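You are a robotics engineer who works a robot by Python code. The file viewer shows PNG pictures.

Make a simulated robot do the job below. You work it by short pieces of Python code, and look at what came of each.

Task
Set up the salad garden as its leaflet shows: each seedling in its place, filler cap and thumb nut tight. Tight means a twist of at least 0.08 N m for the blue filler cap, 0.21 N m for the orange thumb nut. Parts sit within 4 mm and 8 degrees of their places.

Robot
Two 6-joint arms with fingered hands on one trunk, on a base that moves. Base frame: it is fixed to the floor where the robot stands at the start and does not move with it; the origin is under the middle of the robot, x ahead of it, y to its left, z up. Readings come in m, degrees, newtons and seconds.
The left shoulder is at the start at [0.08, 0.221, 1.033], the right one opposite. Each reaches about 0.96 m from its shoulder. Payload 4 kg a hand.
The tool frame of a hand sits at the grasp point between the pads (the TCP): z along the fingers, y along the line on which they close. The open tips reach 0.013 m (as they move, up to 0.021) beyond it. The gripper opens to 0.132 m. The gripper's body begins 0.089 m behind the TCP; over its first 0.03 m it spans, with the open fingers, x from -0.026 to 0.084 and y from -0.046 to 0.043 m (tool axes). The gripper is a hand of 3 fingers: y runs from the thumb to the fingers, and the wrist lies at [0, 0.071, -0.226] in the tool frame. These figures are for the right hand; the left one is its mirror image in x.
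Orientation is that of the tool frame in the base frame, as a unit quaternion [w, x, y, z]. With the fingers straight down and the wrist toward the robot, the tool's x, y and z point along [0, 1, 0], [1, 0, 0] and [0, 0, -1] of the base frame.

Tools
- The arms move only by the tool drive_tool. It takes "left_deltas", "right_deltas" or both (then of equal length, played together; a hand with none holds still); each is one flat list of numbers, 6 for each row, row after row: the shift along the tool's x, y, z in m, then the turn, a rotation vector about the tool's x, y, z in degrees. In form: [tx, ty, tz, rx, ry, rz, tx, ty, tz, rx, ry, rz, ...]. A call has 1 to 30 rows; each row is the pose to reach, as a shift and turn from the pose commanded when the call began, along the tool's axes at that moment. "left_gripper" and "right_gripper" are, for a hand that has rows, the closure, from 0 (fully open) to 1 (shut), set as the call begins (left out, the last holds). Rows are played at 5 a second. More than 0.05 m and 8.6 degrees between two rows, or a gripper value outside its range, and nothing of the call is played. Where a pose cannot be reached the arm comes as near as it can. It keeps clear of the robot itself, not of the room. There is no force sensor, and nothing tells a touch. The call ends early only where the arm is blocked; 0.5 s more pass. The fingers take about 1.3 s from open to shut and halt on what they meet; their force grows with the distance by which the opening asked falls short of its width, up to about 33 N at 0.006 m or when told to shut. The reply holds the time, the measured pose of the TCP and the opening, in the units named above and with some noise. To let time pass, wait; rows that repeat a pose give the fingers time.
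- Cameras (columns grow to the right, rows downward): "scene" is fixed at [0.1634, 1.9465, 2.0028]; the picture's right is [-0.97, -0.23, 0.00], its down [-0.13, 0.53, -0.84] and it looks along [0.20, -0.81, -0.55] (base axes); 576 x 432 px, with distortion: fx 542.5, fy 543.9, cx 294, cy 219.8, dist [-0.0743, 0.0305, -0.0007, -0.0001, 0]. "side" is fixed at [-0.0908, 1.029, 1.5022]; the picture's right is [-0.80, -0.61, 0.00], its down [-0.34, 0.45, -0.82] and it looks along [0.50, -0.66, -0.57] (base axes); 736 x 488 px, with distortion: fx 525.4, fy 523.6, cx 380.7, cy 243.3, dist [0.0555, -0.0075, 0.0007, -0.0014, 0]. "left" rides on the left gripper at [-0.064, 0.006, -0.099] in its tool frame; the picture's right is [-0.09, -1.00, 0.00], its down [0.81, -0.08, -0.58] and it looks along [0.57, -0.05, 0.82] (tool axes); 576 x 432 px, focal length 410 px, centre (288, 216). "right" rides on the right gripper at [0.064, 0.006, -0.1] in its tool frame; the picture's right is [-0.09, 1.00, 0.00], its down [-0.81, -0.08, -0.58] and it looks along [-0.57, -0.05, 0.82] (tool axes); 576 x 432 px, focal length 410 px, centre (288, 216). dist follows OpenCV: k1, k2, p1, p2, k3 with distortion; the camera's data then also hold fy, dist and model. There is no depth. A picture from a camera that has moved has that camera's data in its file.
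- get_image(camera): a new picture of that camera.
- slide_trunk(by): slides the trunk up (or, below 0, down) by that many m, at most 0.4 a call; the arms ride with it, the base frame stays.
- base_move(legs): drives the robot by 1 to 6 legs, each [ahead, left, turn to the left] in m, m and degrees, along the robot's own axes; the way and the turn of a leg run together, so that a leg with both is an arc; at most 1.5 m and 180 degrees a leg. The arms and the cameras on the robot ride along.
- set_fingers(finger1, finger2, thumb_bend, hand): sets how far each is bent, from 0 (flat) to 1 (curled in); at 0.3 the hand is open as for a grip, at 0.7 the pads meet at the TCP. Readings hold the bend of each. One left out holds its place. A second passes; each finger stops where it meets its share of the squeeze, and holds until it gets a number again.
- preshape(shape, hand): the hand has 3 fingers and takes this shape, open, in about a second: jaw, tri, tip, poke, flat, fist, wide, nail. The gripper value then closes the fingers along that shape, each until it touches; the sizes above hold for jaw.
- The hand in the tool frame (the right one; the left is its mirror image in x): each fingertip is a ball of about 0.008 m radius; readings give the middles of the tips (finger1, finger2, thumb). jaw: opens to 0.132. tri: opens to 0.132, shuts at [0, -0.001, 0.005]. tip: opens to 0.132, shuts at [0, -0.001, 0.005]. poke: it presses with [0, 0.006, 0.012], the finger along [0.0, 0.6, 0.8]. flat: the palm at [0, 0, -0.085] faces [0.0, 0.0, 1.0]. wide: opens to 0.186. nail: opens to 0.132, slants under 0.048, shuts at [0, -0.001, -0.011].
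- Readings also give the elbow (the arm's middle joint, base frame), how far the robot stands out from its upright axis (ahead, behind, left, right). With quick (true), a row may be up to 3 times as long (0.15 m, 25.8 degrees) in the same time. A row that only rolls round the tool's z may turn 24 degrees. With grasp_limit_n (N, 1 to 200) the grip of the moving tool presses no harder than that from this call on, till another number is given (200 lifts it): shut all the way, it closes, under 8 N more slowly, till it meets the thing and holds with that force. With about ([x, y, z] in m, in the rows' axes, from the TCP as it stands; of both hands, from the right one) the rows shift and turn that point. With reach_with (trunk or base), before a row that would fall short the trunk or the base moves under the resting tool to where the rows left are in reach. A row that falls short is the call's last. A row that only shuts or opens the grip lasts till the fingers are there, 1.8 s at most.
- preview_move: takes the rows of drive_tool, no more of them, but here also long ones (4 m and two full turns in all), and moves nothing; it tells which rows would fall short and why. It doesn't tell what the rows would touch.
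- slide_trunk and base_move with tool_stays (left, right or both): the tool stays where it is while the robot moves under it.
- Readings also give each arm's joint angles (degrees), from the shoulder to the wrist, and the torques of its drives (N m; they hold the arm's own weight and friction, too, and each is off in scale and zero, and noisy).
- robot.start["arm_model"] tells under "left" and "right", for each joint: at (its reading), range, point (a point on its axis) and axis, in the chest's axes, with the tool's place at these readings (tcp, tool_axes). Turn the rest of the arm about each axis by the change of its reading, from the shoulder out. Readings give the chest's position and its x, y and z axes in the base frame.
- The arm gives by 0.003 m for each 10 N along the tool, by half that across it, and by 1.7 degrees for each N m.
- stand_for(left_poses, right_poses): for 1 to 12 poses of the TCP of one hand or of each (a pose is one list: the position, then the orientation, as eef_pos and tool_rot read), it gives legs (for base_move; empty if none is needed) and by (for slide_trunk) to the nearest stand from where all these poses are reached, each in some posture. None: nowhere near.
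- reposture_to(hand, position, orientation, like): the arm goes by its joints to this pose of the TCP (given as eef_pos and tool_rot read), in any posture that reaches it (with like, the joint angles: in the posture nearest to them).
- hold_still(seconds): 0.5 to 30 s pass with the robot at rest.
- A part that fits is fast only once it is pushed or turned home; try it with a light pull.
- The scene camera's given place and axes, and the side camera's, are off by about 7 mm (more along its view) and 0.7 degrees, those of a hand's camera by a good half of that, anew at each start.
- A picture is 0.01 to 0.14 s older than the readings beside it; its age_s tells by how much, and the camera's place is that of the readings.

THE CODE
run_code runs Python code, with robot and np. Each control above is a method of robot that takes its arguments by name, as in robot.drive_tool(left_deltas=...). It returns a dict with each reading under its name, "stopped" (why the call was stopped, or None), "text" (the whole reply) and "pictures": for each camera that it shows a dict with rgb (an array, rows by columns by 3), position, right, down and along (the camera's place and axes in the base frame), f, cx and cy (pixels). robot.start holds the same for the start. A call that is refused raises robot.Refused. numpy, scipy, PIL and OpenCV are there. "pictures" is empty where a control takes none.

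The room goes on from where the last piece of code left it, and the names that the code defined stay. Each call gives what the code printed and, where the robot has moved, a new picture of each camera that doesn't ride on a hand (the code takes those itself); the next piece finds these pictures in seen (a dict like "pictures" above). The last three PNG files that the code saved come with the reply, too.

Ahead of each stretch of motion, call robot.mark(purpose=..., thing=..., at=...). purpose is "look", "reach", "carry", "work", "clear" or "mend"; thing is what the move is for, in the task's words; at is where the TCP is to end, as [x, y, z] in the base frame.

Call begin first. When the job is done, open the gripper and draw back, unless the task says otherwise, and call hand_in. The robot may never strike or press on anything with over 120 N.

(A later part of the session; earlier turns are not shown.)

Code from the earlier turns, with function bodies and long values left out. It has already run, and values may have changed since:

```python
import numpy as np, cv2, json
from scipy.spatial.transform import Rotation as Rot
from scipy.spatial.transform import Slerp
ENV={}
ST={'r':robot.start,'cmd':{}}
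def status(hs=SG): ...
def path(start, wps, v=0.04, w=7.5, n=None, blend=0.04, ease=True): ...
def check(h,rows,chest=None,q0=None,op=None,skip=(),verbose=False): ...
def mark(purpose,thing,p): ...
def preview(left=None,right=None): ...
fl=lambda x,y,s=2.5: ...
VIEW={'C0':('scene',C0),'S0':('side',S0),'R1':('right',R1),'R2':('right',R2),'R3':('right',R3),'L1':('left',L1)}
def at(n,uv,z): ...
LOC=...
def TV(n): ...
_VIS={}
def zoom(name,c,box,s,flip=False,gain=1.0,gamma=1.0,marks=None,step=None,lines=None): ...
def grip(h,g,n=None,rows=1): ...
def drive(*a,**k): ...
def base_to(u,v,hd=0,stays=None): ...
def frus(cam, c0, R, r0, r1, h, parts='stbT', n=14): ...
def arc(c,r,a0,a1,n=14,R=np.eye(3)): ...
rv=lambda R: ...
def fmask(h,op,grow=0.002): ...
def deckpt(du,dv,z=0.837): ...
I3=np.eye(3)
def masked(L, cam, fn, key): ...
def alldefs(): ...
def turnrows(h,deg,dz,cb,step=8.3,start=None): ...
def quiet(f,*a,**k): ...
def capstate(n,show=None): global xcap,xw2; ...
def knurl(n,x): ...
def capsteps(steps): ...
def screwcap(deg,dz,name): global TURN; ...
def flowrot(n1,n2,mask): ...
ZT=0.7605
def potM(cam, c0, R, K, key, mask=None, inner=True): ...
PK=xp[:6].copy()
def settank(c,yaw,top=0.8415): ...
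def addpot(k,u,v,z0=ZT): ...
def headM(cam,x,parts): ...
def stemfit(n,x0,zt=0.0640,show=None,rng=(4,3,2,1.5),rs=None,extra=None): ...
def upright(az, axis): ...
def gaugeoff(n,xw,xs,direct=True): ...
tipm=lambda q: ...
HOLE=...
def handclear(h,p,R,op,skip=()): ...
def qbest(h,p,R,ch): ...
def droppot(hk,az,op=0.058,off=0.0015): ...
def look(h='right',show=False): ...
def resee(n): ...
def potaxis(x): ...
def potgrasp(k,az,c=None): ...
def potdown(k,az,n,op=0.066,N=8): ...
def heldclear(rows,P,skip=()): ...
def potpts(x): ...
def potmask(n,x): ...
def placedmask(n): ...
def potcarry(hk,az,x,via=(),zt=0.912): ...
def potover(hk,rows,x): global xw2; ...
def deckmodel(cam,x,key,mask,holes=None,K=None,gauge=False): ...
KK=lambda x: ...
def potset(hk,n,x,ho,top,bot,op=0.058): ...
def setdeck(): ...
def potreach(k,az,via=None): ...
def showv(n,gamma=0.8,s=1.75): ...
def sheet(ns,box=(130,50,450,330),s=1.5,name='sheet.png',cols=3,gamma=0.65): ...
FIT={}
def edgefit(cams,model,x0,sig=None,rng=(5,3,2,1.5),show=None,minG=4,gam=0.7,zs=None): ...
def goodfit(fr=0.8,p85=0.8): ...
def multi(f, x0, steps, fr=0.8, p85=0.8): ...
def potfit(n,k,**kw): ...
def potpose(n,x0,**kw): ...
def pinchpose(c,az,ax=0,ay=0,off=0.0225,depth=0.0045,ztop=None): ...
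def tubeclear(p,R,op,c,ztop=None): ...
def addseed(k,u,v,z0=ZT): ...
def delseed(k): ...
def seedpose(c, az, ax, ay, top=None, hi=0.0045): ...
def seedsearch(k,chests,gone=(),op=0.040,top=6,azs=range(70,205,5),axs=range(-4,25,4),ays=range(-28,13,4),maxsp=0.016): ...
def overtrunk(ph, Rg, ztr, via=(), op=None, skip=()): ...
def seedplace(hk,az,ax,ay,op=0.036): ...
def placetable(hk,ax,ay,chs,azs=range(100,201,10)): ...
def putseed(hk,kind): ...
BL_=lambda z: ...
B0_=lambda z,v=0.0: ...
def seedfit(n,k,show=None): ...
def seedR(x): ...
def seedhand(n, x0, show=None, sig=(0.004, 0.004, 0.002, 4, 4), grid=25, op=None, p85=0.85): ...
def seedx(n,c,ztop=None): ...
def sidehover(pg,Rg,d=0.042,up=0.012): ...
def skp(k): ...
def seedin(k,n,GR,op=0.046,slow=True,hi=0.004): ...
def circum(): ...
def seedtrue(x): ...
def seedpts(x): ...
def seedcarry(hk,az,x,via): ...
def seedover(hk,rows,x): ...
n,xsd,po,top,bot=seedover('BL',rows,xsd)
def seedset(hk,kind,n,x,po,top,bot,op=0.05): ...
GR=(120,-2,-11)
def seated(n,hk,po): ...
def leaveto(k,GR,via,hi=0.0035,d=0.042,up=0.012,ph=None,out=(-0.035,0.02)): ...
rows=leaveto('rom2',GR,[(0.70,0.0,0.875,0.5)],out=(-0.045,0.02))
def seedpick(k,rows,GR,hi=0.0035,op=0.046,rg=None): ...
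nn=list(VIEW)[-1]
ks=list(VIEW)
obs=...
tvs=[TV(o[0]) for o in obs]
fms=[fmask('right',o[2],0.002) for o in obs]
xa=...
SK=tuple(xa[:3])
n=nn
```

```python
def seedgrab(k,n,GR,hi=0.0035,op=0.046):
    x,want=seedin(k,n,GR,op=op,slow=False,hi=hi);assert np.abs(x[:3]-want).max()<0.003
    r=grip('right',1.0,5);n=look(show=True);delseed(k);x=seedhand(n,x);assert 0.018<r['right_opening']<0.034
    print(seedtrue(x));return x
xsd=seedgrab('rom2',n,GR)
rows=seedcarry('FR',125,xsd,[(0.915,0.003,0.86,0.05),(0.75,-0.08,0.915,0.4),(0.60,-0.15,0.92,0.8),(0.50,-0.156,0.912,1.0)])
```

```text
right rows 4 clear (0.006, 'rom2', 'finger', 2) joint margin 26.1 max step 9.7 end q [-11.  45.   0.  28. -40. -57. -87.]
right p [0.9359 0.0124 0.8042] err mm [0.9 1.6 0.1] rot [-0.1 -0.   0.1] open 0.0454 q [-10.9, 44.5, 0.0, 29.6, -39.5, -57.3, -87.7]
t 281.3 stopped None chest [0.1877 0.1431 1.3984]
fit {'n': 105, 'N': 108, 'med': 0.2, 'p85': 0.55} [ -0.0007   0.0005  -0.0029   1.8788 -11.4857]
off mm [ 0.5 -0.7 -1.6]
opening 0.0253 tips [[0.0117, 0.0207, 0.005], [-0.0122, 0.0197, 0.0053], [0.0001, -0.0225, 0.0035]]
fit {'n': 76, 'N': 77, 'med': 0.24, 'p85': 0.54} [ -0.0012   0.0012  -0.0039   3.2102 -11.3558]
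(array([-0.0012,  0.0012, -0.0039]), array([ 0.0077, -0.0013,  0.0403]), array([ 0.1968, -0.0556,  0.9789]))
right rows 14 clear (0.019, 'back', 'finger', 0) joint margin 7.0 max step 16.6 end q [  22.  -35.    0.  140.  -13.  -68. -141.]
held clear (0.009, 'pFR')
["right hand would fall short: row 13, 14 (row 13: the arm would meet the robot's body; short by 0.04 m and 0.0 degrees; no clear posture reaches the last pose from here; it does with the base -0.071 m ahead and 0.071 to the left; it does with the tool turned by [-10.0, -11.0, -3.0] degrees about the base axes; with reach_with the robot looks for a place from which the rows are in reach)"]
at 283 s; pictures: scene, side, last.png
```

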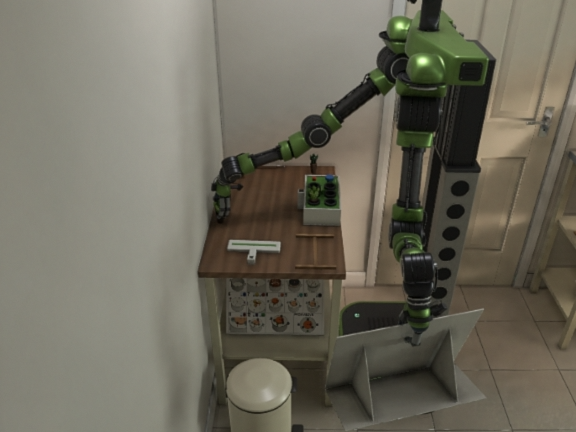

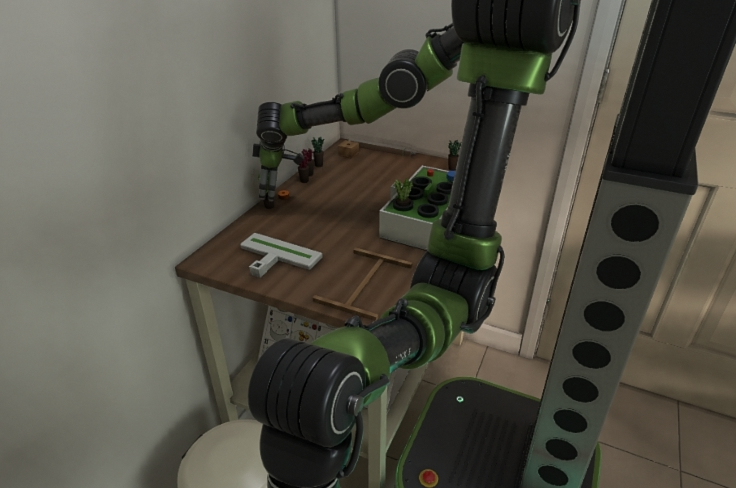

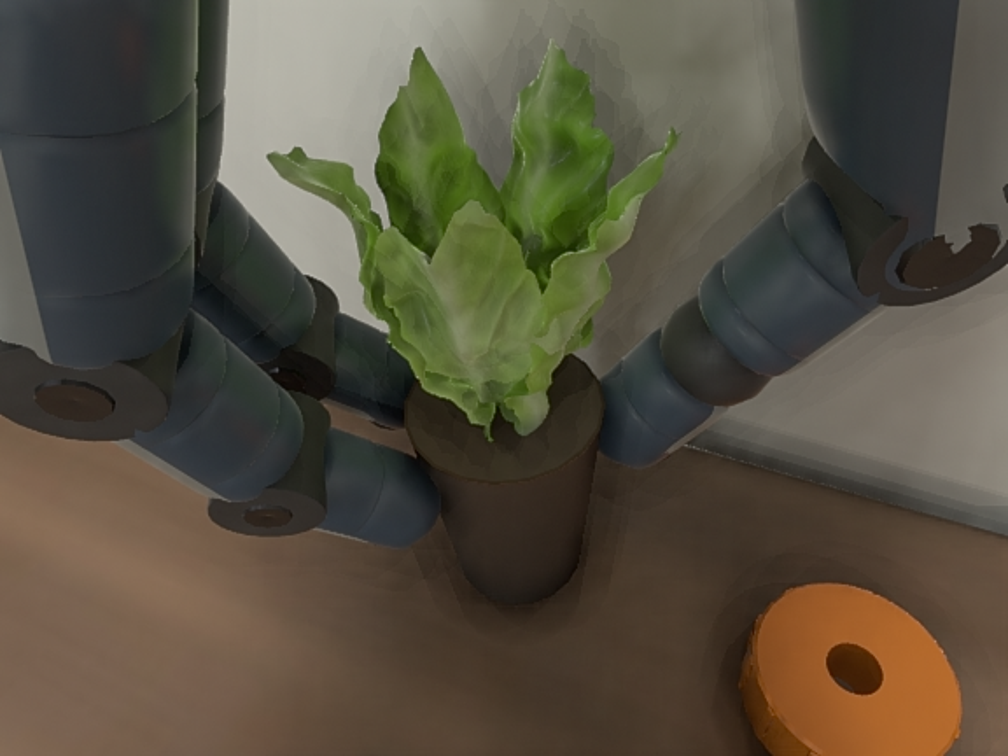

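```python
mark('carry','romaine seedling',deckpt(*HOLE['FR'],0.865))
p0,R0=ST['cmd']['right'];R1=upright(128,seedtrue(xsd)[2])
rows=path((p0,R0),[(p0+[-0.012,-0.004,0.05],R0),((0.68,-0.015,0.915),R1)],v=0.044,blend=0.02);check('right',rows);heldclear(rows,seedpts(xsd),('table',))
drive(right=rows);r=base_to(0.185,0.01,0.4);status(['right'])
rows=seedcarry('FR',132,xsd,[(0.51,-0.156,0.912,1.0)])
n,xsd,po,top,bot=seedover('FR',rows,xsd)
```

```text
right rows 8 clear (0.017, 'back', 'finger', 0) joint margin 25.6 max step 17.2 end q [ -13.   -2.    0.  118.  -29.  -89. -117.]
held clear (0.039, 'back')
base [0.186  0.0118 0.7   ] None
right p [ 0.6785 -0.145   0.915 ] err mm [-0.2  0.8  0.5] rot [-0. -0.  0.] open 0.0236 q [-13.0, -1.6, 0.0, 117.7, -28.9, -89.9, -117.5]
t 288.0 stopped None chest [0.1847 0.0131 1.3991]
right rows 6 clear (0.035, 'pFR', 'finger', 5) joint margin 7.5 max step 7.1 end q [ -23.  -34.    0.  139.  -32.  -83. -107.]
held clear (0.009, 'pFR')
[]
fit {'n': 71, 'N': 74, 'med': 0.17, 'p85': 0.3} [-0.0007  0.0014 -0.0038  3.2898 -9.7903]
fit {'n': 85, 'N': 89, 'med': 0.2, 'p85': 0.72} [ 0.4839 -0.1533  0.8479]
pot-nominal [0.6 2.2 0.9]
top-pot [ 0.1  0.3 52.2] bottom-pot [1.1 1.  6.8]
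at 290 s; pictures: scene, side, last.png
```

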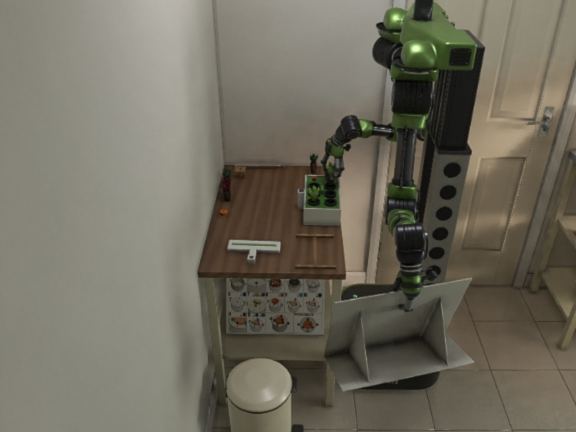

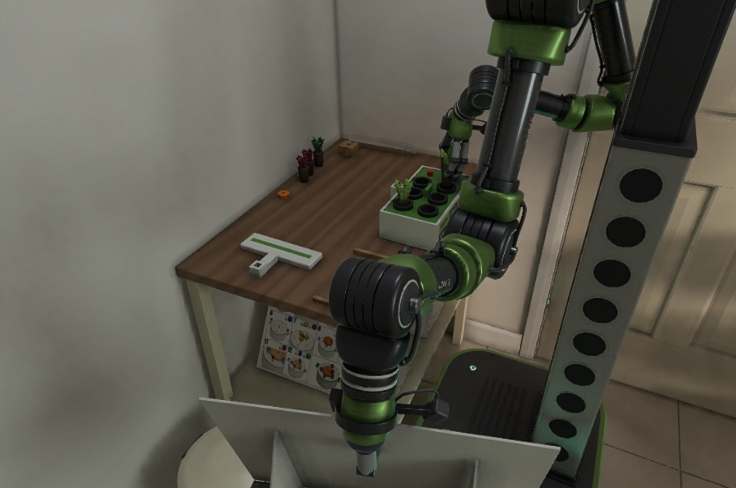

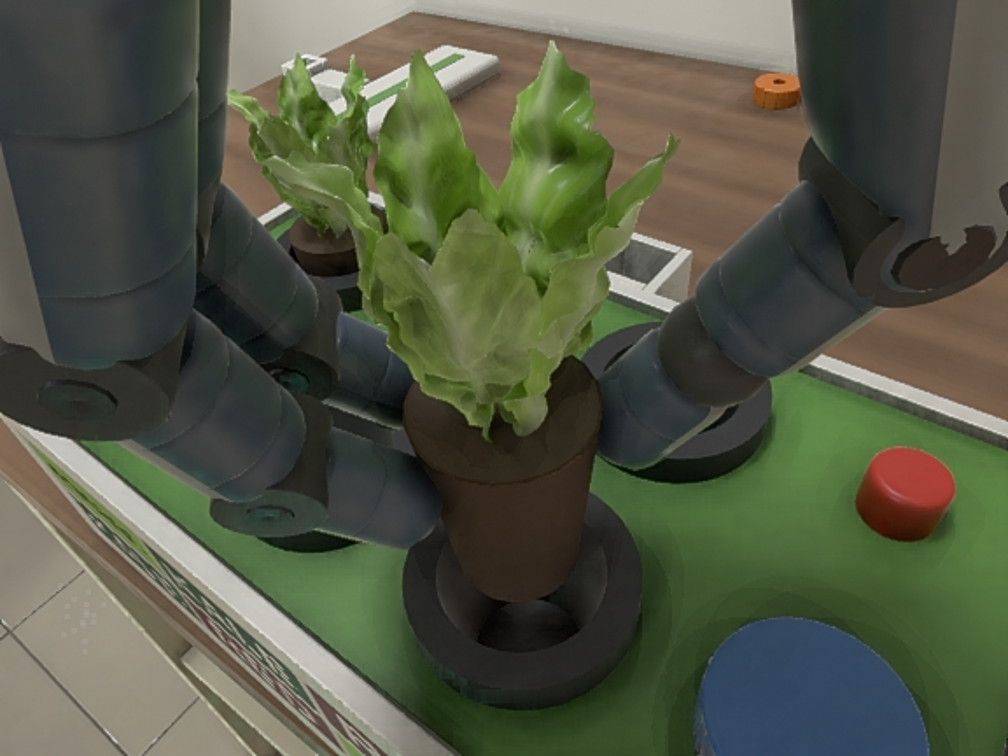

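```python
n=seedset('FR','romaine',n,xsd,po,top,bot)
E0=dict(ENV);B0_=lambda z,v=0.0118:(0.184,v,0.7,z)
o=seedsearch('kale1',[B0_(1.399)],top=4,op=0.044,azs=range(110,150,3),axs=range(-4,10,2),ays=range(-22,-5,2))
placetable('FL',2,-15,B0_(1.40),range(125,171,5));putseed('FL','kal')
o=seedsearch('red1',[B0_(1.399)],top=4,op=0.044,azs=range(135,190,3),axs=range(6,24,2),ays=range(-10,14,2))
placetable('FM',16,0,B0_(1.40),range(125,171,5));putseed('FM','red')
o=seedsearch('red2',[B0_(1.399)],('red1','kale1'),top=4,op=0.044,azs=range(100,150,3),axs=range(-4,6,2),ays=range(-14,1,2))
placetable('BR',0,-8,B0_(1.40),range(105,151,5));putseed('BR','red')
o=seedsearch('kale2',[B0_(1.399)],top=4,op=0.044,azs=range(60,150,5),axs=range(-4,10,2),ays=range(-10,11,2))
placetable('BM',0,0,B0_(1.40),range(115,156,5))
ENV.clear();ENV.update(E0)
```

```text
drop mm 11.5 leaves (0.0979, 'sBL_lv')
right p [ 0.4817 -0.1568  0.8655] err mm [-2.  -1.8  2.5] rot [ 0.  -0.1 -0.2] open 0.0237 q [-24.4, -35.3, 0.0, 134.6, -32.6, -79.0, -102.2]
t 291.0 stopped None chest [0.1845 0.0108 1.399 ]
fit {'n': 62, 'N': 74, 'med': 0.27, 'p85': 1.12} [ -0.0018   0.0014  -0.0025   3.3484 -10.8485]
leaves moved px [0.7 0.5]
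plug sideways, above the pot rim mm [-0.2  9.9] {'n': 74, 'N': 84, 'med': 0.22, 'p85': 0.84}
kale1 ((0.0058, 'back'), 7, 128, 0, -16, (0.0118, 1.399), [5, 36, 43, -28, -44, -112])
kale1 ((0.0062, 'red2_lv'), 7, 125, -4, -18, (0.0118, 1.399), [7, 37, 41, -24, -44, -113])
kale1 ((0.0063, 'back'), 7, 128, 0, -18, (0.0118, 1.399), [6, 35, 45, -27, -43, -113])
kale1 ((0.0054, 'back'), 6, 128, 0, -14, (0.0118, 1.399), [5, 38, 41, -30, -45, -112])
FL (0.0118, 1.4) (2, -15) 125:d12/m3/l28 130:d12/m7/l26 135:d12/m11/l23 140:d12/m12/l19 145:d12/m11/l15 150:d12/m11/l12 155:d12/m10/l9 160:d12/m9/l5 165:d12/m9/l3 170:d12/m9/l0
red1 ((0.0059, 'back'), 11, 150, 14, 0, (0.0118, 1.399), [-10, 33, 46, -49, -45, -113])
red1 ((0.0059, 'back'), 11, 153, 14, -2, (0.0118, 1.399), [-9, 31, 50, -45, -42, -118])
red1 ((0.0065, 'back'), 12, 153, 16, 0, (0.0118, 1.399), [-10, 31, 49, -50, -42, -115])
red1 ((0.0051, 'back'), 10, 150, 12, -2, (0.0118, 1.399), [-9, 33, 47, -45, -44, -116])
FM (0.0118, 1.4) (16, 0) 125:d20/m-4/l-5 130:d20/m-1/l0 135:d20/m2/l4 140:d20/m6/l7 145:d20/m10/l11 150:d20/m13/l15 155:d20/m12/l19 160:d20/m10/l21 165:d20/m9/l24 170:d20/m8/l26
red2 ((0.012, 'back'), 3, 118, 0, -6, (0.0118, 1.399), [-4, 49, 20, -43, -55, -90])
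red2 ((0.0084, 'back'), 3, 121, -2, -6, (0.0118, 1.399), [-4, 49, 21, -40, -53, -95])
red2 ((0.0094, 'back'), 3, 121, 0, -6, (0.0118, 1.399), [-4, 47, 24, -42, -55, -94])
red2 ((0.007, 'back'), 3, 124, 0, -6, (0.0118, 1.399), [-4, 46, 27, -40, -54, -98])
BR (0.0118, 1.4) (0, -8) 105:d9/m6/l16 110:d11/m9/l16 115:d13/m12/l15 120:d13/m13/l11 125:d12/m12/l6 130:d9/m12/l1 135:d9/m12/l-2 140:d9/m11/l-6 145:d9/m11/l-10 150:d9/m10/l-11
kale2 ((0.0066, 'rwall'), 1, 125, 0, 2, (0.0118, 1.399), [34, -13, 110, -18, -61, -155])
kale2 ((0.0061, 'rwall'), 2, 125, -2, 4, (0.0118, 1.399), [33, -11, 109, -19, -64, -156])
kale2 ((0.0076, 'rwall'), 2, 125, 0, 4, (0.0118, 1.399), [33, -12, 110, -20, -62, -154])
kale2 ((0.0067, 'rwall'), 2, 130, 0, 4, (0.0118, 1.399), [34, -13, 110, -16, -60, -161])
BM (0.0118, 1.4) (0, 0) 115:d7/m0/l-9 120:d7/m2/l-7 125:d7/m5/l-4 130:d7/m8/l0 135:d7/m11/l3 140:d7/m15/l4 145:d13/m17/l2 150:d15/m16/l0 155:d17/m15/l-2
at 292 s; pictures: scene, side, last.png
```

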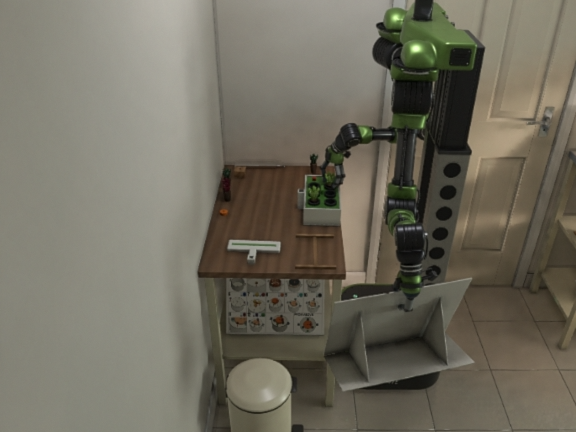

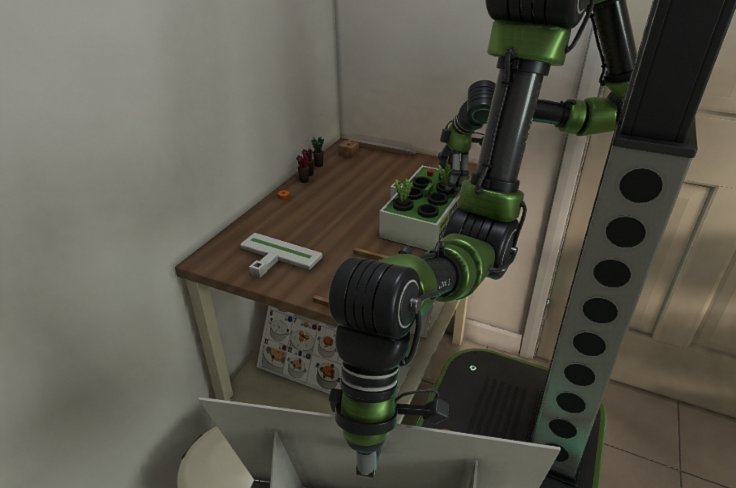

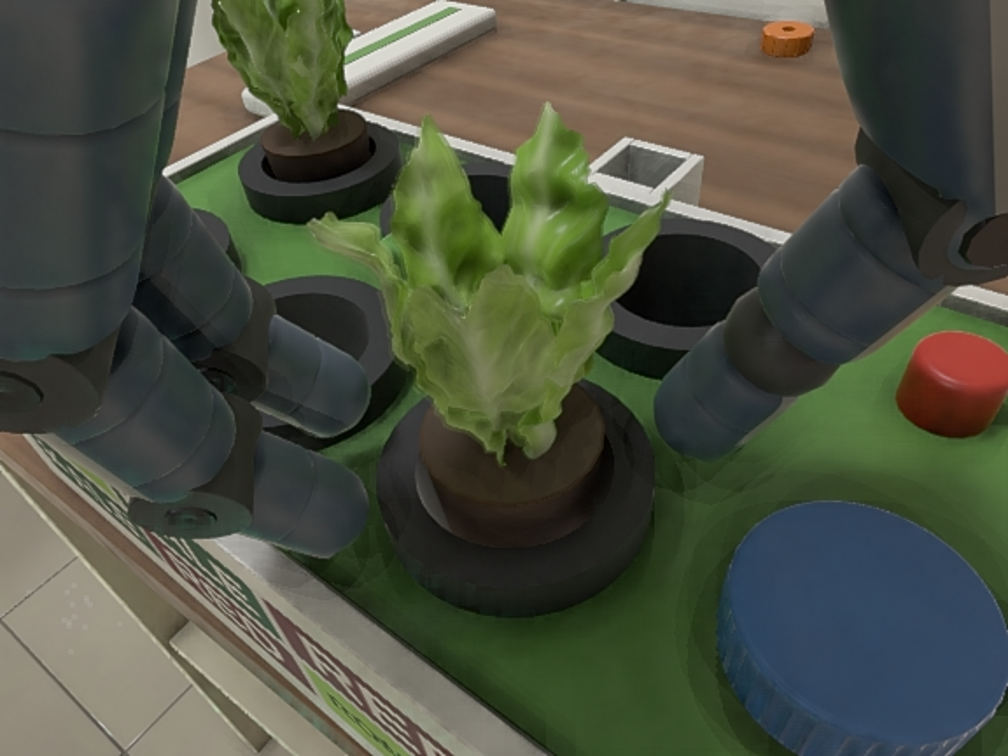

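```python
GR=(127,-1,-16)
rows=leaveto('kale1',GR,[(0.62,-0.17,0.895,0.3),(0.82,-0.28,0.85,0.9)],out=(-0.045,0.025))
drive(right=rows);n=look(show=True);seedfit(n,'kale1')
xsd=seedgrab('kale1',n,GR,op=0.044)
rows=seedcarry('FL',140,xsd,[(0.915,-0.285,0.855,0.05),(0.75,-0.2,0.94,0.4),(0.58,-0.09,0.965,0.8),(0.484,-0.04,0.95,1.0)])
```

```text
right rows 13 clear (0.006, 'sFR_lv', 'finger', 0) joint margin 12.9 max step 12.8 end q [   8.   30.    0.   57.  -23.  -50. -119.]
[]
fit {'n': 83, 'N': 84, 'med': 0.24, 'p85': 0.5} [ 0.9426 -0.2685]
right rows 4 clear (0.005, 'kale1', 'finger', 2) joint margin 38.2 max step 6.5 end q [   5.   38.    0.   40.  -28.  -44. -111.]
right p [ 0.9432 -0.27    0.8023] err mm [ 1.   0.2 -1.1] rot [ 0.1 -0.1 -0. ] open 0.0436 q [5.0, 37.2, 0.0, 41.8, -27.7, -44.6, -111.7]
t 296.9 stopped None chest [0.1888 0.0131 1.3995]
fit {'n': 107, 'N': 108, 'med': 0.25, 'p85': 0.63} [ -0.0002   0.0017  -0.0048   1.1736 -16.2803]
off mm [ 1.7  0.6 -3. ]
opening 0.0226 tips [[0.0125, 0.0225, 0.0065], [-0.0119, 0.0199, 0.0053], [0.0005, -0.0191, 0.0035]]
fit {'n': 72, 'N': 72, 'med': 0.24, 'p85': 0.59} [  0.0002   0.0025  -0.0049   2.0031 -15.8794]
(array([-0.0001,  0.0025, -0.0044]), array([0.0123, 0.0009, 0.0392]), array([ 0.2736, -0.0345,  0.9612]))
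right rows 16 clear (0.017, 'back', 'finger', 0) joint margin 5.6 max step 14.2 end q [-52. -24.   0. 133. -39. -94. -89.]
held clear (0.009, 'pFL')
[]
at 298 s; pictures: scene, side, last.png
```

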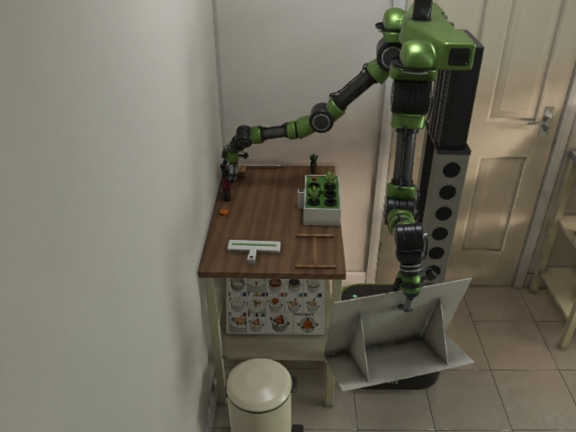

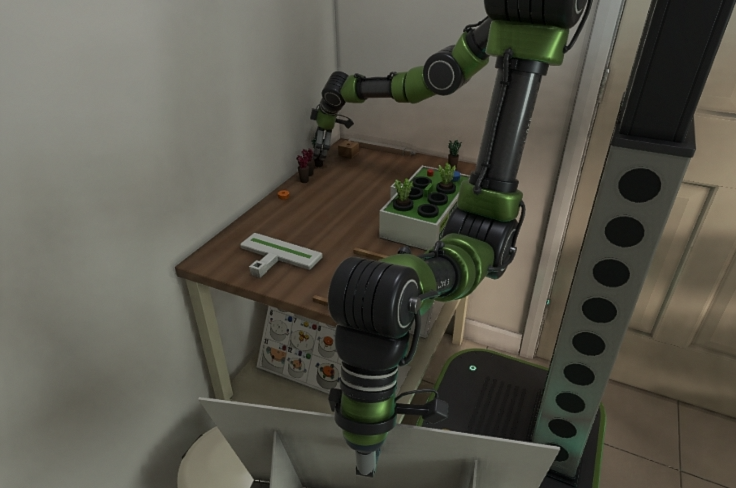

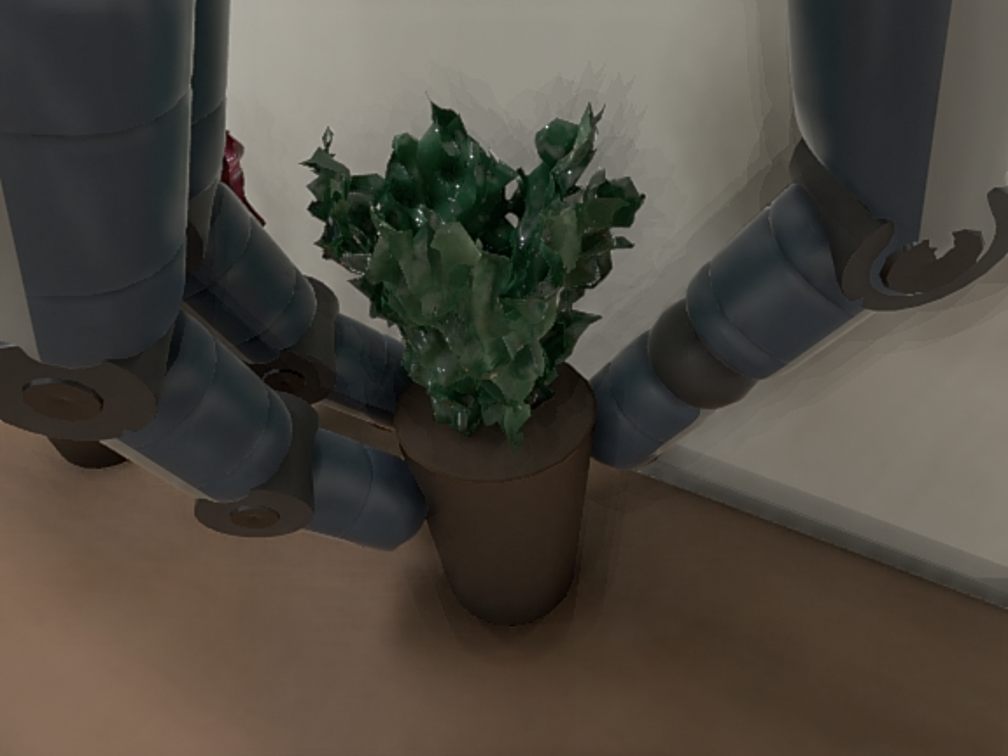

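```python
mark('carry','kale seedling',deckpt(*HOLE['FL'],0.865))
n,xsd,po,top,bot=seedover('FL',rows,xsd)
n=seedset('FL','kale',n,xsd,po,top,bot)
```

```text
fit {'n': 63, 'N': 76, 'med': 0.21, 'p85': 0.62} [ -0.0017   0.0019  -0.0059   0.2384 -16.5206]
fit {'n': 88, 'N': 92, 'med': 0.25, 'p85': 0.48} [ 0.4843 -0.024   0.8485]
pot-nominal [-0.8  1.6  1.5]
top-pot [-0.2 -1.1 54.9] bottom-pot [-1.3 -0.5 10. ]
drop mm 15.5 leaves (0.0159, 'sBL_lv')
right p [ 0.4876 -0.0255  0.8655] err mm [ 0.9 -0.3  1.6] rot [ 0.2 -0.1  0.1] open 0.0237 q [-52.4, -24.7, 0.0, 128.0, -38.7, -89.5, -85.8]
t 303.0 stopped None chest [0.1854 0.012  1.3991]
fit {'n': 52, 'N': 78, 'med': 0.38, 'p85': 1.12} [  0.0014   0.0031  -0.0141   0.3924 -16.9678]
leaves moved px [-0.7  1.3]
plug sideways, above the pot rim mm [-0.9  8.5] {'n': 78, 'N': 82, 'med': 0.21, 'p85': 0.46}
at 305 s; pictures: scene, side, last.png
```

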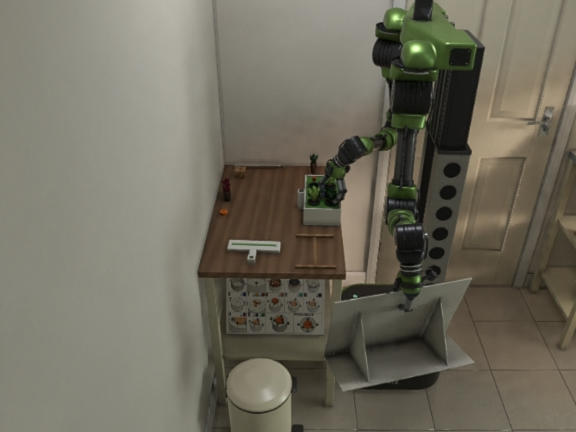

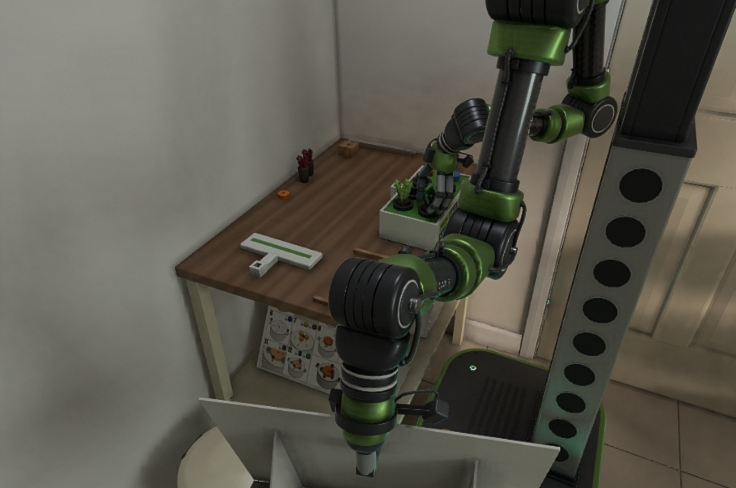

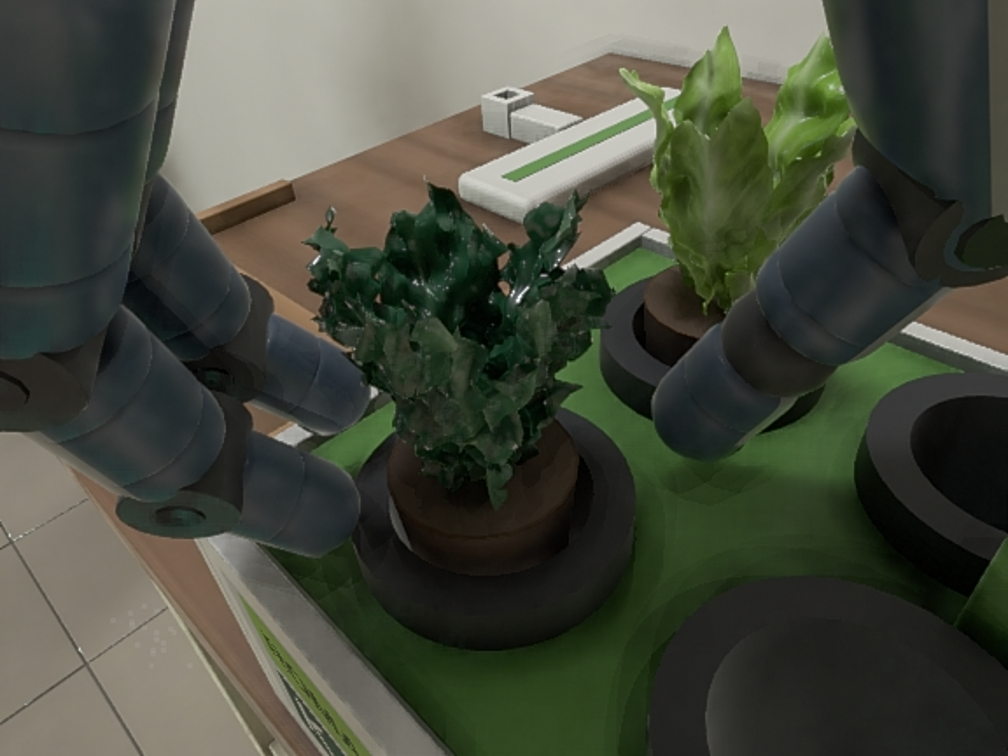

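```python
LOC['red1']=(0.9275,-0.156);addseed('red1',*LOC['red1'])
for nn,op in(('R28',0.118),('R29',0.118),('R52',0.052)):
    tv=TV(nn);zoom('/tmp/_t.png',VIEW[nn][1],(0,0,576,432),2.5,flip=True)
print(at('R52',fl(298,318),ZT),at('R29',fl(1232,960),ZT+0.0452),at('R29',fl(1400,802),ZT+0.0452),at('R29',fl(1290,835),ZT+0.0452))
tv=TV('R29');print(edgefit([tv],lambda x,i:[arc(np.r_[x[:2],ZT+0.0452],0.0169,85,190,30)],LOC['red1'],rng=(14,9,5,3,2),minG=1,show='f2.png'))
```

```text
[ 0.9223 -0.1689  0.7605] [ 0.9134 -0.1476  0.8057] [ 0.9313 -0.1418  0.8057] [ 0.9223 -0.1415  0.8057]
fit n 22 / 30 med px 0.45 p85 0.64 x [ 0.9267 -0.1578]
[ 0.9267 -0.1578]
at 305 s; pictures: f2.png
```

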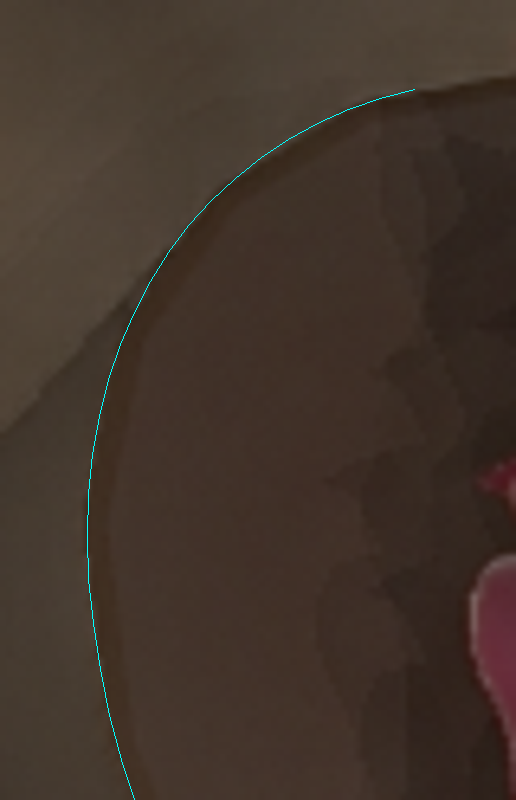

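```python
LOC['red1']=(0.9275,-0.158);addseed('red1',*LOC['red1'])
o=seedsearch('red1',[B0_(1.399)],top=5,op=0.042,azs=range(135,190,3),axs=range(6,24,2),ays=range(-10,14,2))
GR=(153,15,-1);pg,Rg,sp=seedpose(LOC['red1'],*GR,hi=0.003);print(sp,handclear('right',pg,Rg,0.042,skp('red1')),handclear('right',pg,Rg,0.042,skp('red1')+('back',)))
rows=leaveto('red1',GR,[(0.60,-0.06,0.935,0.3),(0.86,-0.15,0.885,0.95)],hi=0.003,ph=pg+[-0.012,0.003,0.062],out=(0.003,0.058))
```

```text
red1 ((0.0058, 'back'), 10, 150, 12, -2, (0.0118, 1.399), [-10, 33, 47, -45, -44, -116])
red1 ((0.0066, 'back'), 11, 150, 14, 0, (0.0118, 1.399), [-11, 33, 46, -49, -45, -113])
red1 ((0.0057, 'back'), 10, 153, 12, -4, (0.0118, 1.399), [-8, 31, 50, -41, -41, -120])
red1 ((0.0054, 'red2_lv'), 10, 147, 12, 0, (0.0118, 1.399), [-11, 35, 43, -49, -47, -111])
red1 ((0.0061, 'red2_lv'), 11, 147, 14, 2, (0.0118, 1.399), [-12, 35, 42, -53, -48, -109])
0.011914562055250398 (0.0071, 'back') (0.0079, 'red2_lv')
right rows 13 clear (0.002, 'sFL_lv', 'finger', 1) joint margin 11.1 max step 11.5 end q [ -11.   27.    0.   67.  -40.  -52. -128.]
[]
at 305 s; pictures: scene, side
```

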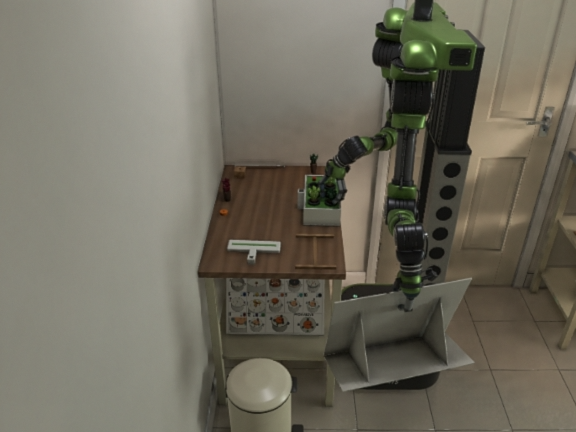

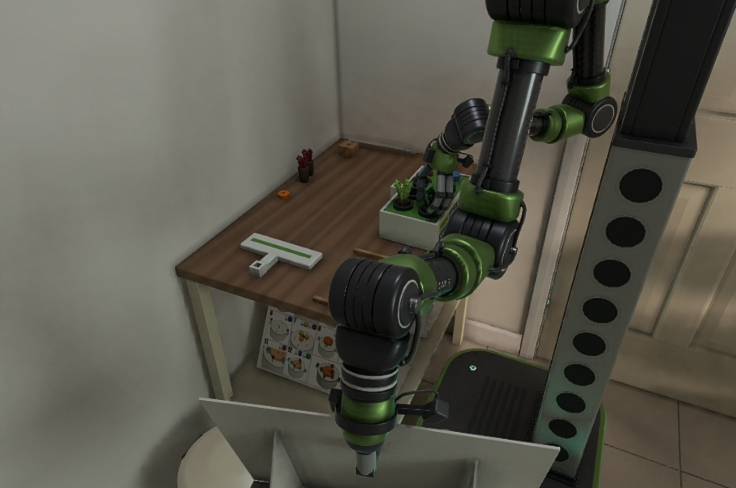

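```python
import inspect
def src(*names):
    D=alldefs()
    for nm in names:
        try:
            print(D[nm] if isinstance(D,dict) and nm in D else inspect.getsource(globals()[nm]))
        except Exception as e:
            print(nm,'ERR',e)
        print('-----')
src('leaveto','seedfit','seedin','seedgrab','seedcarry','seedover','seedset','drive','path','look')
print(len(rows), GR)
```

```text
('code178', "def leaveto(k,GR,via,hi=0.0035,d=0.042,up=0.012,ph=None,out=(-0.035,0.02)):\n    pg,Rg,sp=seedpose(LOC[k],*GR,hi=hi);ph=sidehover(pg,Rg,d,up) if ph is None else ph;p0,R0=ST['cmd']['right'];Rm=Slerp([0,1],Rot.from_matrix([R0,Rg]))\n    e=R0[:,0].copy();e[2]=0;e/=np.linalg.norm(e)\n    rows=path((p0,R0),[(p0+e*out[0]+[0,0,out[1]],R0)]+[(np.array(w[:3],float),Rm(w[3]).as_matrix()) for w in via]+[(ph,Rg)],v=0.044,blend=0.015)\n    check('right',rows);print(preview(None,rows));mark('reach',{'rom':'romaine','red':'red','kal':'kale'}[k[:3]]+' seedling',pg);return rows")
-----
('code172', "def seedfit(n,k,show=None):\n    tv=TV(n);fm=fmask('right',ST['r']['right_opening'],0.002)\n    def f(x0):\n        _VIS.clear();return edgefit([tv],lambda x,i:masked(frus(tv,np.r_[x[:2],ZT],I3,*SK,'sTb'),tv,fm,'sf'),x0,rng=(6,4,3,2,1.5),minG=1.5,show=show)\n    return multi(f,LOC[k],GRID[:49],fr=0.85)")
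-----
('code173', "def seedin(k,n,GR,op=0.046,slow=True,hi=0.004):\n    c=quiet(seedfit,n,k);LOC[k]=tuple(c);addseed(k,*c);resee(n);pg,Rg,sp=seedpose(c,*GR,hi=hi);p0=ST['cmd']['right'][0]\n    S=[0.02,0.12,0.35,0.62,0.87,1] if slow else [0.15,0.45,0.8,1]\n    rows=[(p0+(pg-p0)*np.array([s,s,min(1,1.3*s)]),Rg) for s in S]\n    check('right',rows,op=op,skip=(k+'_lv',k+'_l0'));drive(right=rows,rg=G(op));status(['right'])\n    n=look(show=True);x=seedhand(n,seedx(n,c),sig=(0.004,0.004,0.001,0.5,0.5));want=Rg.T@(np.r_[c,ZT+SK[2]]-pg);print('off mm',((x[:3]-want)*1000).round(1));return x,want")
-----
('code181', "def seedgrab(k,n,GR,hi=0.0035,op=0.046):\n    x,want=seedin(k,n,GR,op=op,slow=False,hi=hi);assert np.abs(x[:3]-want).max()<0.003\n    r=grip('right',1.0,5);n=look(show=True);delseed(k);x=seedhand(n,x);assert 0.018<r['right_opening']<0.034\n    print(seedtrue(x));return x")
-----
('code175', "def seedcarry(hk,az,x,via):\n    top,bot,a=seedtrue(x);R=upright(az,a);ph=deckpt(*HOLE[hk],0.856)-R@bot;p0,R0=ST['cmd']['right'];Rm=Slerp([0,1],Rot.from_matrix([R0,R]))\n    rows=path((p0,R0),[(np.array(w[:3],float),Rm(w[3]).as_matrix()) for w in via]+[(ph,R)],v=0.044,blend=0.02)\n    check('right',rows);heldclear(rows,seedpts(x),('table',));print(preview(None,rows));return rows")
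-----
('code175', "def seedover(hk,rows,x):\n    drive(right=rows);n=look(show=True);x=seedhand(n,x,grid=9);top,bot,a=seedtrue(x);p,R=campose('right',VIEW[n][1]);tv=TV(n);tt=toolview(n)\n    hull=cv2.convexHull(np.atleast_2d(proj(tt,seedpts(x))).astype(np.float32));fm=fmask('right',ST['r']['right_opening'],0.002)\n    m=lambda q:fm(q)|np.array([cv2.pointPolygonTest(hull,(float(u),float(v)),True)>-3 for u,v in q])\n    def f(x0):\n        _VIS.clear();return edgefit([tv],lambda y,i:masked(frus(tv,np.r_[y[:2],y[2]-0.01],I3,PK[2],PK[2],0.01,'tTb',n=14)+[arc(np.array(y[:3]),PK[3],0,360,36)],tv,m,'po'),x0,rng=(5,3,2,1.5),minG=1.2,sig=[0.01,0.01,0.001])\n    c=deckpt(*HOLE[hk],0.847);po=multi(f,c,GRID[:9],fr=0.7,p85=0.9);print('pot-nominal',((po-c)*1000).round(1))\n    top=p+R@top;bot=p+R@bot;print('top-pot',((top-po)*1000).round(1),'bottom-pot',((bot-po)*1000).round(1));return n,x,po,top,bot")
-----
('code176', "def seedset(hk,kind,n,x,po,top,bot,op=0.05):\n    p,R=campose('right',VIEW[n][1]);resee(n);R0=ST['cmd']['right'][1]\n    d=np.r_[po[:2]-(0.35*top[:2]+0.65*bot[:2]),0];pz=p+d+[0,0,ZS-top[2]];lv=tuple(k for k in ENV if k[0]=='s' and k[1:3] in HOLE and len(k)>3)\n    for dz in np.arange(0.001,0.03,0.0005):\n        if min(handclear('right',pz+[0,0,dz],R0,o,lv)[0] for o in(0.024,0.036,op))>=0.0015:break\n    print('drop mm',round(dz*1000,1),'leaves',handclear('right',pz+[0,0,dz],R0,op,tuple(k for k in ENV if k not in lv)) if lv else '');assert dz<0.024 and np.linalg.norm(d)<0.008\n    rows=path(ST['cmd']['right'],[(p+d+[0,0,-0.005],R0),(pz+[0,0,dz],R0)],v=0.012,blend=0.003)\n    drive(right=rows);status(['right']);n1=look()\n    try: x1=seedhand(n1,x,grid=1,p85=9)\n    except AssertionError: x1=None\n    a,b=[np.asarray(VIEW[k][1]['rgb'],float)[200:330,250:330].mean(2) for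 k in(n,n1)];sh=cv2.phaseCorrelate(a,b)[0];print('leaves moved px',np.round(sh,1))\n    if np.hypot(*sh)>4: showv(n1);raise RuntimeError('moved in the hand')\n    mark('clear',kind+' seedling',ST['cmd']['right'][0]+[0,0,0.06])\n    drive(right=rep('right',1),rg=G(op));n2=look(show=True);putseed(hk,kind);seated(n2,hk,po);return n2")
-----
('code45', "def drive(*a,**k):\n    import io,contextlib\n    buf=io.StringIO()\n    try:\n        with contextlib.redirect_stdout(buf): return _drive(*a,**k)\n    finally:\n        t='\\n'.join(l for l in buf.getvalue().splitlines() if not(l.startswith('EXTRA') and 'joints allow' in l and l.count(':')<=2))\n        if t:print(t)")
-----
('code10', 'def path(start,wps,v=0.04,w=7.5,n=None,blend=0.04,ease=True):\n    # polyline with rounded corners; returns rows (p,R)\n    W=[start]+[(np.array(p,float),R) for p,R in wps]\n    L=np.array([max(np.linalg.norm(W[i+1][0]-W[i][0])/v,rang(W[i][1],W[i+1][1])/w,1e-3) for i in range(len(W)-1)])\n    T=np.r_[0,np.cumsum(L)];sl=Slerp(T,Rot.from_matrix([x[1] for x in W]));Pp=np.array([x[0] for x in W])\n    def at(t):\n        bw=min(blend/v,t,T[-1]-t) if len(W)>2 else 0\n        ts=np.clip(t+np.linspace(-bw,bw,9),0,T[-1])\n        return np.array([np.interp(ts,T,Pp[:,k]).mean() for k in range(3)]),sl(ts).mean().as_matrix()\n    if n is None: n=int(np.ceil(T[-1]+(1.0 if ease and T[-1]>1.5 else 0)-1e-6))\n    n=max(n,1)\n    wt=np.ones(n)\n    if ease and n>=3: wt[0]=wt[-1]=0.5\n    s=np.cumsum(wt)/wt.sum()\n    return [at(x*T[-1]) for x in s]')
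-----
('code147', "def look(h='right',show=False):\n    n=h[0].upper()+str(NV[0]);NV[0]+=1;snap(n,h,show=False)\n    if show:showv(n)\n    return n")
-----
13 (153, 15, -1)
at 305 s; pictures: none, as the robot has not moved
```

```python
src('seedpose','sidehover','seedhand','seedx','seedtrue','seedpts','check','handclear','heldclear','seated','putseed','addseed','seedsearch','placetable','multi','goodfit','upright','gori','resee','grip')
for p,R in rows: print(p.round(4))
print(LOC)
print({k:(v if not isinstance(v,np.ndarray) else v.shape) for k,v in list(ENV.items())[:3]}); print(list(ENV))
```

```text
.];w=np.cross([0,0,1.],a);s=np.linalg.norm(w);w=w/max(s,1e-9)*np.degrees(np.arcsin(s))\n    return np.r_[R.T@(np.r_[c,ZT+SK[2] if ztop is None else ztop]-p),w[:2]]")
-----
('code175', "def seedtrue(x):\n    # slide the fit along the line of sight half way to where the fingertips put the plug's axis\n    o=toolcam('right')['position'];a=-seedR(x)[:,2];c=circum()\n    f=lambda s:(lambda t:(t+a*(c[2]-t[2])/a[2])[0]-c[0])(o+(x[:3]-o)*s)\n    s=1-f(1)/(f(1.01)-f(1))*0.01;s=1+np.clip(0.6*(s-1),-0.02,0.025);top=o+(x[:3]-o)*s;return top,top+a*SK[2]*s,a")
-----
('code175', 'def seedpts(x):\n    top,bot,a=seedtrue(x);R=seedR(x);return np.vstack([arc(bot,0.0125,0,360,12,R),bot[None],arc(top,0.0168,0,360,12,R),arc(0.5*(top+bot),0.0146,0,360,12,R)])')
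-----
('code10', "def check(h,rows,chest=None,q0=None,op=None,skip=(),verbose=False):\n    chest=chest or chestof(ST['r']);q=np.array(ST['r'][h+'_joint angles'] if q0 is None else q0,float)\n    op=ST['r'][h+'_opening'] if op is None else op\n    wc=(9,);wm=99;js=0\n    for i,(p,R) in enumerate(rows):\n        ss=aik(h,chest[1].T@(p-chest[0]),chest[1].T@R)\n        if not ss: print(h,'row',i,'UNREACHABLE');return None\n        qn=min(ss,key=lambda x:np.abs(x-q).max());js=max(js,np.abs(qn-q).max());q=qn\n        c=clear(h,q,chest,op,skip);wm=min(wm,marg(q))\n        if c[0]<wc[0]:wc=c+(i,)\n        if verbose: print(i,p,q.round(0),c)\n    print(h,'rows',len(rows),'clear',wc,'joint margin',round(wm,1),'max step',round(js,1),'end q',q.round(0));return q")
-----
('code146', 'def handclear(h,p,R,op,skip=()):\n    H=handsph(h,op if isinstance(op,tuple) else round(op,3));P=H[:,:3]@R.T+p\n    return min((round(float((sdbox(P,b)-H[:,3]).min()),4),k) for k,b in ENV.items() if k not in skip)')
-----
('code149', "def heldclear(rows,P,skip=()):\n    o=[]\n    for (a,Ra),(b,Rb) in zip([ST['cmd']['right']]+rows[:-1],rows):\n        for s in(0.5,1):\n            W=P@Rb.T+a+(b-a)*s;o.append(min((round(float(sdbox(W,e).min()),3),k) for k,e in ENV.items() if k not in skip))\n    print('held clear',min(o[2:]))")
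-----
('code178', "def seated(n,hk,po):\n    tv=TV(n);fm=fmask('right',ST['r']['right_opening'],0.002);e=tv['position'][:2]-po[:2];e=np.array([-e[1],e[0]])/np.linalg.norm(e)\n    def f(x0):\n        _VIS.clear();return edgefit([tv],lambda y,i:masked(frus(tv,np.r_[y[:2],y[2]-0.01],I3,PK[2],PK[2],0.01,'Tb',n=14)+frus(tv,np.r_[y[:2]+e*y[3],y[2]+y[4]-0.01],I3,0.016,0.017,0.01,'T',n=14),tv,fm,'se'),x0,rng=(5,3,2,1.5),minG=1.0,sig=[0.003,0.003,0.001,0.003,0.01])\n    y=quiet(f,np.r_[po[:2],0.8475,0,0.008]);print('plug sideways, above the pot rim mm',(y[3:]*1000).round(1),FIT)")
-----
('code171', "def putseed(hk,kind):\n    c=deckpt(*HOLE[hk]);r_,h_={'red':(0.018,0.086),'kal':(0.021,0.096),'rom':(0.020,0.096)}[kind[:3]];z0=ZS-0.0452\n    ENV['s'+hk]=cyl(c[0],c[1],0.0165,0.84,ZS);ENV['s'+hk+'_l0']=cyl(c[0],c[1],0.012,ZS,z0+0.058);ENV['s'+hk+'_lv']=cyl(c[0],c[1],r_,z0+0.058,z0+h_)")
-----
('code164', "def addseed(k,u,v,z0=ZT):\n    r_,h_={'red':(0.018,0.086),'kal':(0.021,0.096),'rom':(0.020,0.096)}[k[:3]]\n    ENV[k]=cyl(u,v,0.0163,z0,z0+0.045);ENV[k+'_l0']=cyl(u,v,0.012,z0+0.045,z0+0.058);ENV[k+'_lv']=cyl(u,v,r_,z0+0.058,z0+h_)")
-----
('code164', "def seedsearch(k,chests,gone=(),op=0.040,top=6,azs=range(70,205,5),axs=range(-4,25,4),ays=range(-28,13,4),maxsp=0.016):\n    sk=tuple(g+s for g in (k,)+tuple(gone) for s in('','_l0','_lv','_b'));out=[]\n    near=[e for e in ENV if e not in sk and sdbox(np.array([np.r_[LOC[k],0.85]]),ENV[e])[0]<0.15];skip=tuple(e for e in ENV if e not in near)\n    for az in azs:\n        for ax in axs:\n            for ay in ays:\n                p,R,sp=seedpose(LOC[k],az,ax,ay)\n                if sp>maxsp:continue\n                c=handclear('right',p,R,op,skip)\n                if c[0]<-0.002:continue\n                for chs in chests:\n                    c_=chest_at(*chs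);q=qbest('right',p,R,c_)\n                    if q is not None and q[6]<=0 and q[3]>=18 and marg(q)>=3: out.append((round(min(c[0],0.006)-0.35*sp,4),c,round(sp*1000),az,ax,ay,chs[1::2],q[IDX].round(0).astype(int).tolist()));break\n    out.sort(key=lambda o:-o[0])\n    for o in out[:top]:print(k,o[1:])\n    return out")
-----
('code171', "def placetable(hk,ax,ay,chs,azs=range(100,201,10)):\n    c_=chest_at(*chs);o=[]\n    for az in azs:\n        p,R,dz=seedplace(hk,az,ax,ay);qs=[qbest('right',p+[0,0,z],R,c_) for z in(0,0.05)]\n        if any(q is None or q[6]>0 for q in qs):continue\n        lv=min([handclear('right',p,R,0.036,tuple(e for e in ENV if e!=k))[0] for k in ENV if k[0]=='s' and k[1:3] in HOLE] or [0.099])\n        o.append('%d:d%d/m%d/l%d'%(az,dz*1000,min(marg(q) for q in qs),lv*1000))\n    print(hk,chs[1::2],(ax,ay),' '.join(o))")
-----
('code155', "def multi(f,x0,steps,fr=0.8,p85=0.8):\n    # repeat a fit from shifted starts until it is good\n    best=None\n    for d in steps:\n        x=np.array(x0,float);x[:len(d)]+=d\n        try:x=quiet(f,x)\n        except Exception as e: continue\n        sc=FIT['n']/FIT['N']-0.3*FIT['p85']\n        if best is None or sc>best[0]:best=(sc,x,dict(FIT))\n        if goodfit(fr,p85):break\n    FIT.update(best[2]);print('fit',FIT,best[1].round(4));assert goodfit(fr,p85),'poor fit';return best[1]")
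-----
('code155', "def goodfit(fr=0.8,p85=0.8): return FIT['n']>=fr*FIT['N'] and FIT['p85']<=p85")
-----
('code141', 'def upright(az,axis):\n    # orientation near gori(az) that turns the tool-frame direction axis straight down\n    R=gori(az);a=R@axis/np.linalg.norm(axis);w=np.cross(a,[0,0,-1.]);s=np.linalg.norm(w)\n    return Rot.from_rotvec(w/max(s,1e-9)*np.arcsin(s)).as_matrix()@R')
-----
('code27', 'def gori(az,ax=0,ay=0): return ori(az)@Ry(ay)@Rx(ax)')
-----
('code147', "def resee(n):\n    # take the picture's own pose as the commanded position, so that moves are relative to what it shows\n    h=VIEW[n][0];ST['cmd'][h]=(campose(h,VIEW[n][1])[0],ST['cmd'][h][1])")
-----
('code43', "def grip(h,g,n=None,rows=1):\n    kw={} if n is None else dict(grasp_limit_n=n)\n    r=drive(**{h:rep(h,rows),h[0]+'g':g},**kw);print('opening',r[h+'_opening'],'tips',r[h+'_fingertips']);return r")
-----
[ 0.486  -0.026   0.8855]
[ 0.4926 -0.0296  0.9213]
[ 0.5324 -0.0409  0.9273]
[ 0.5737 -0.0526  0.932 ]
[ 0.6146 -0.065   0.9322]
[ 0.6547 -0.0789  0.9245]
[ 0.6948 -0.0928  0.9168]
[ 0.7349 -0.1067  0.9091]
[ 0.775  -0.1206  0.9013]
[ 0.8152 -0.1345  0.8936]
[ 0.8553 -0.1479  0.8855]
[ 0.8953 -0.1532  0.871 ]
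[ 0.9152 -0.155   0.863 ]
{'potA': (0.929, 0.296), 'potB': (np.float64(0.7073719244306341), np.float64(-0.36429858180719454)), 'potC': (np.float64(0.7806522783793823), np.float64(-0.39128707223971876)), 'potD': (0.6425, -0.4542), 'potE': (np.float64(0.6217584143263757), np.float64(-0.34867165699639074)), 'potF': (np.float64(0.5074664816528351), np.float64(-0.3591560549584164)), 'rom1': (np.float64(0.9331172736742315), np.float64(0.20367279565698101)), 'rom2': (np.float64(0.9351817085088995), np.float64(0.012316977514904454)), 'red1': (0.9275, -0.158), 'red2': (0.9367, -0.202), 'kale1': (np.float64(0.9426304267638295), np.float64(-0.2685198658771799)), 'kale2': (0.551, -0.4325)}
{'table': (array([ 0.7085, -0.077 ,  0.7445]), array([0.2665, 0.413 , 0.016 ]), array([[1., 0., 0.],
       [0., 1., 0.],
       [0., 0., 1.]])), 'back': (array([1.0748, 0.    , 1.    ]), array([0.1, 2. , 2. ]), array([[ 0.9998, -0.0195,  0.    ],
       [ 0.0195,  0.9998,  0.    ],
       [ 0.    ,  0.    ,  1.    ]])), 'rwall': (array([ 0.685, -0.596,  1.5  ]), array([0.515, 0.104, 1.5  ]), array([[1., 0., 0.],
       [0., 1., 0.],
       [0., 0., 1.]]))}
['table', 'back', 'rwall', 'tankF', 'tankB', 'tankL', 'tankR', 'sock', 'red1', 'red1_lv', 'red2', 'red2_lv', 'kale2', 'kale2_lv', 'nut', 'holder', 'mast', 'lamp', 'lamphub', 'door', 'bin', 'deck', 'handle', 'neck', 'gauge', 'pBR', 'pFR', 'pBM', 'pBL', 'pFM', 'red1_l0', 'red2_l0', 'kale2_l0', 'pFL', 'sBL', 'sBL_l0', 'sBL_lv', 'sFR', 'sFR_l0', 'sFR_lv', 'sFL', 'sFL_l0', 'sFL_lv']
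at 305 s; pictures: none, as the robot has not moved
```

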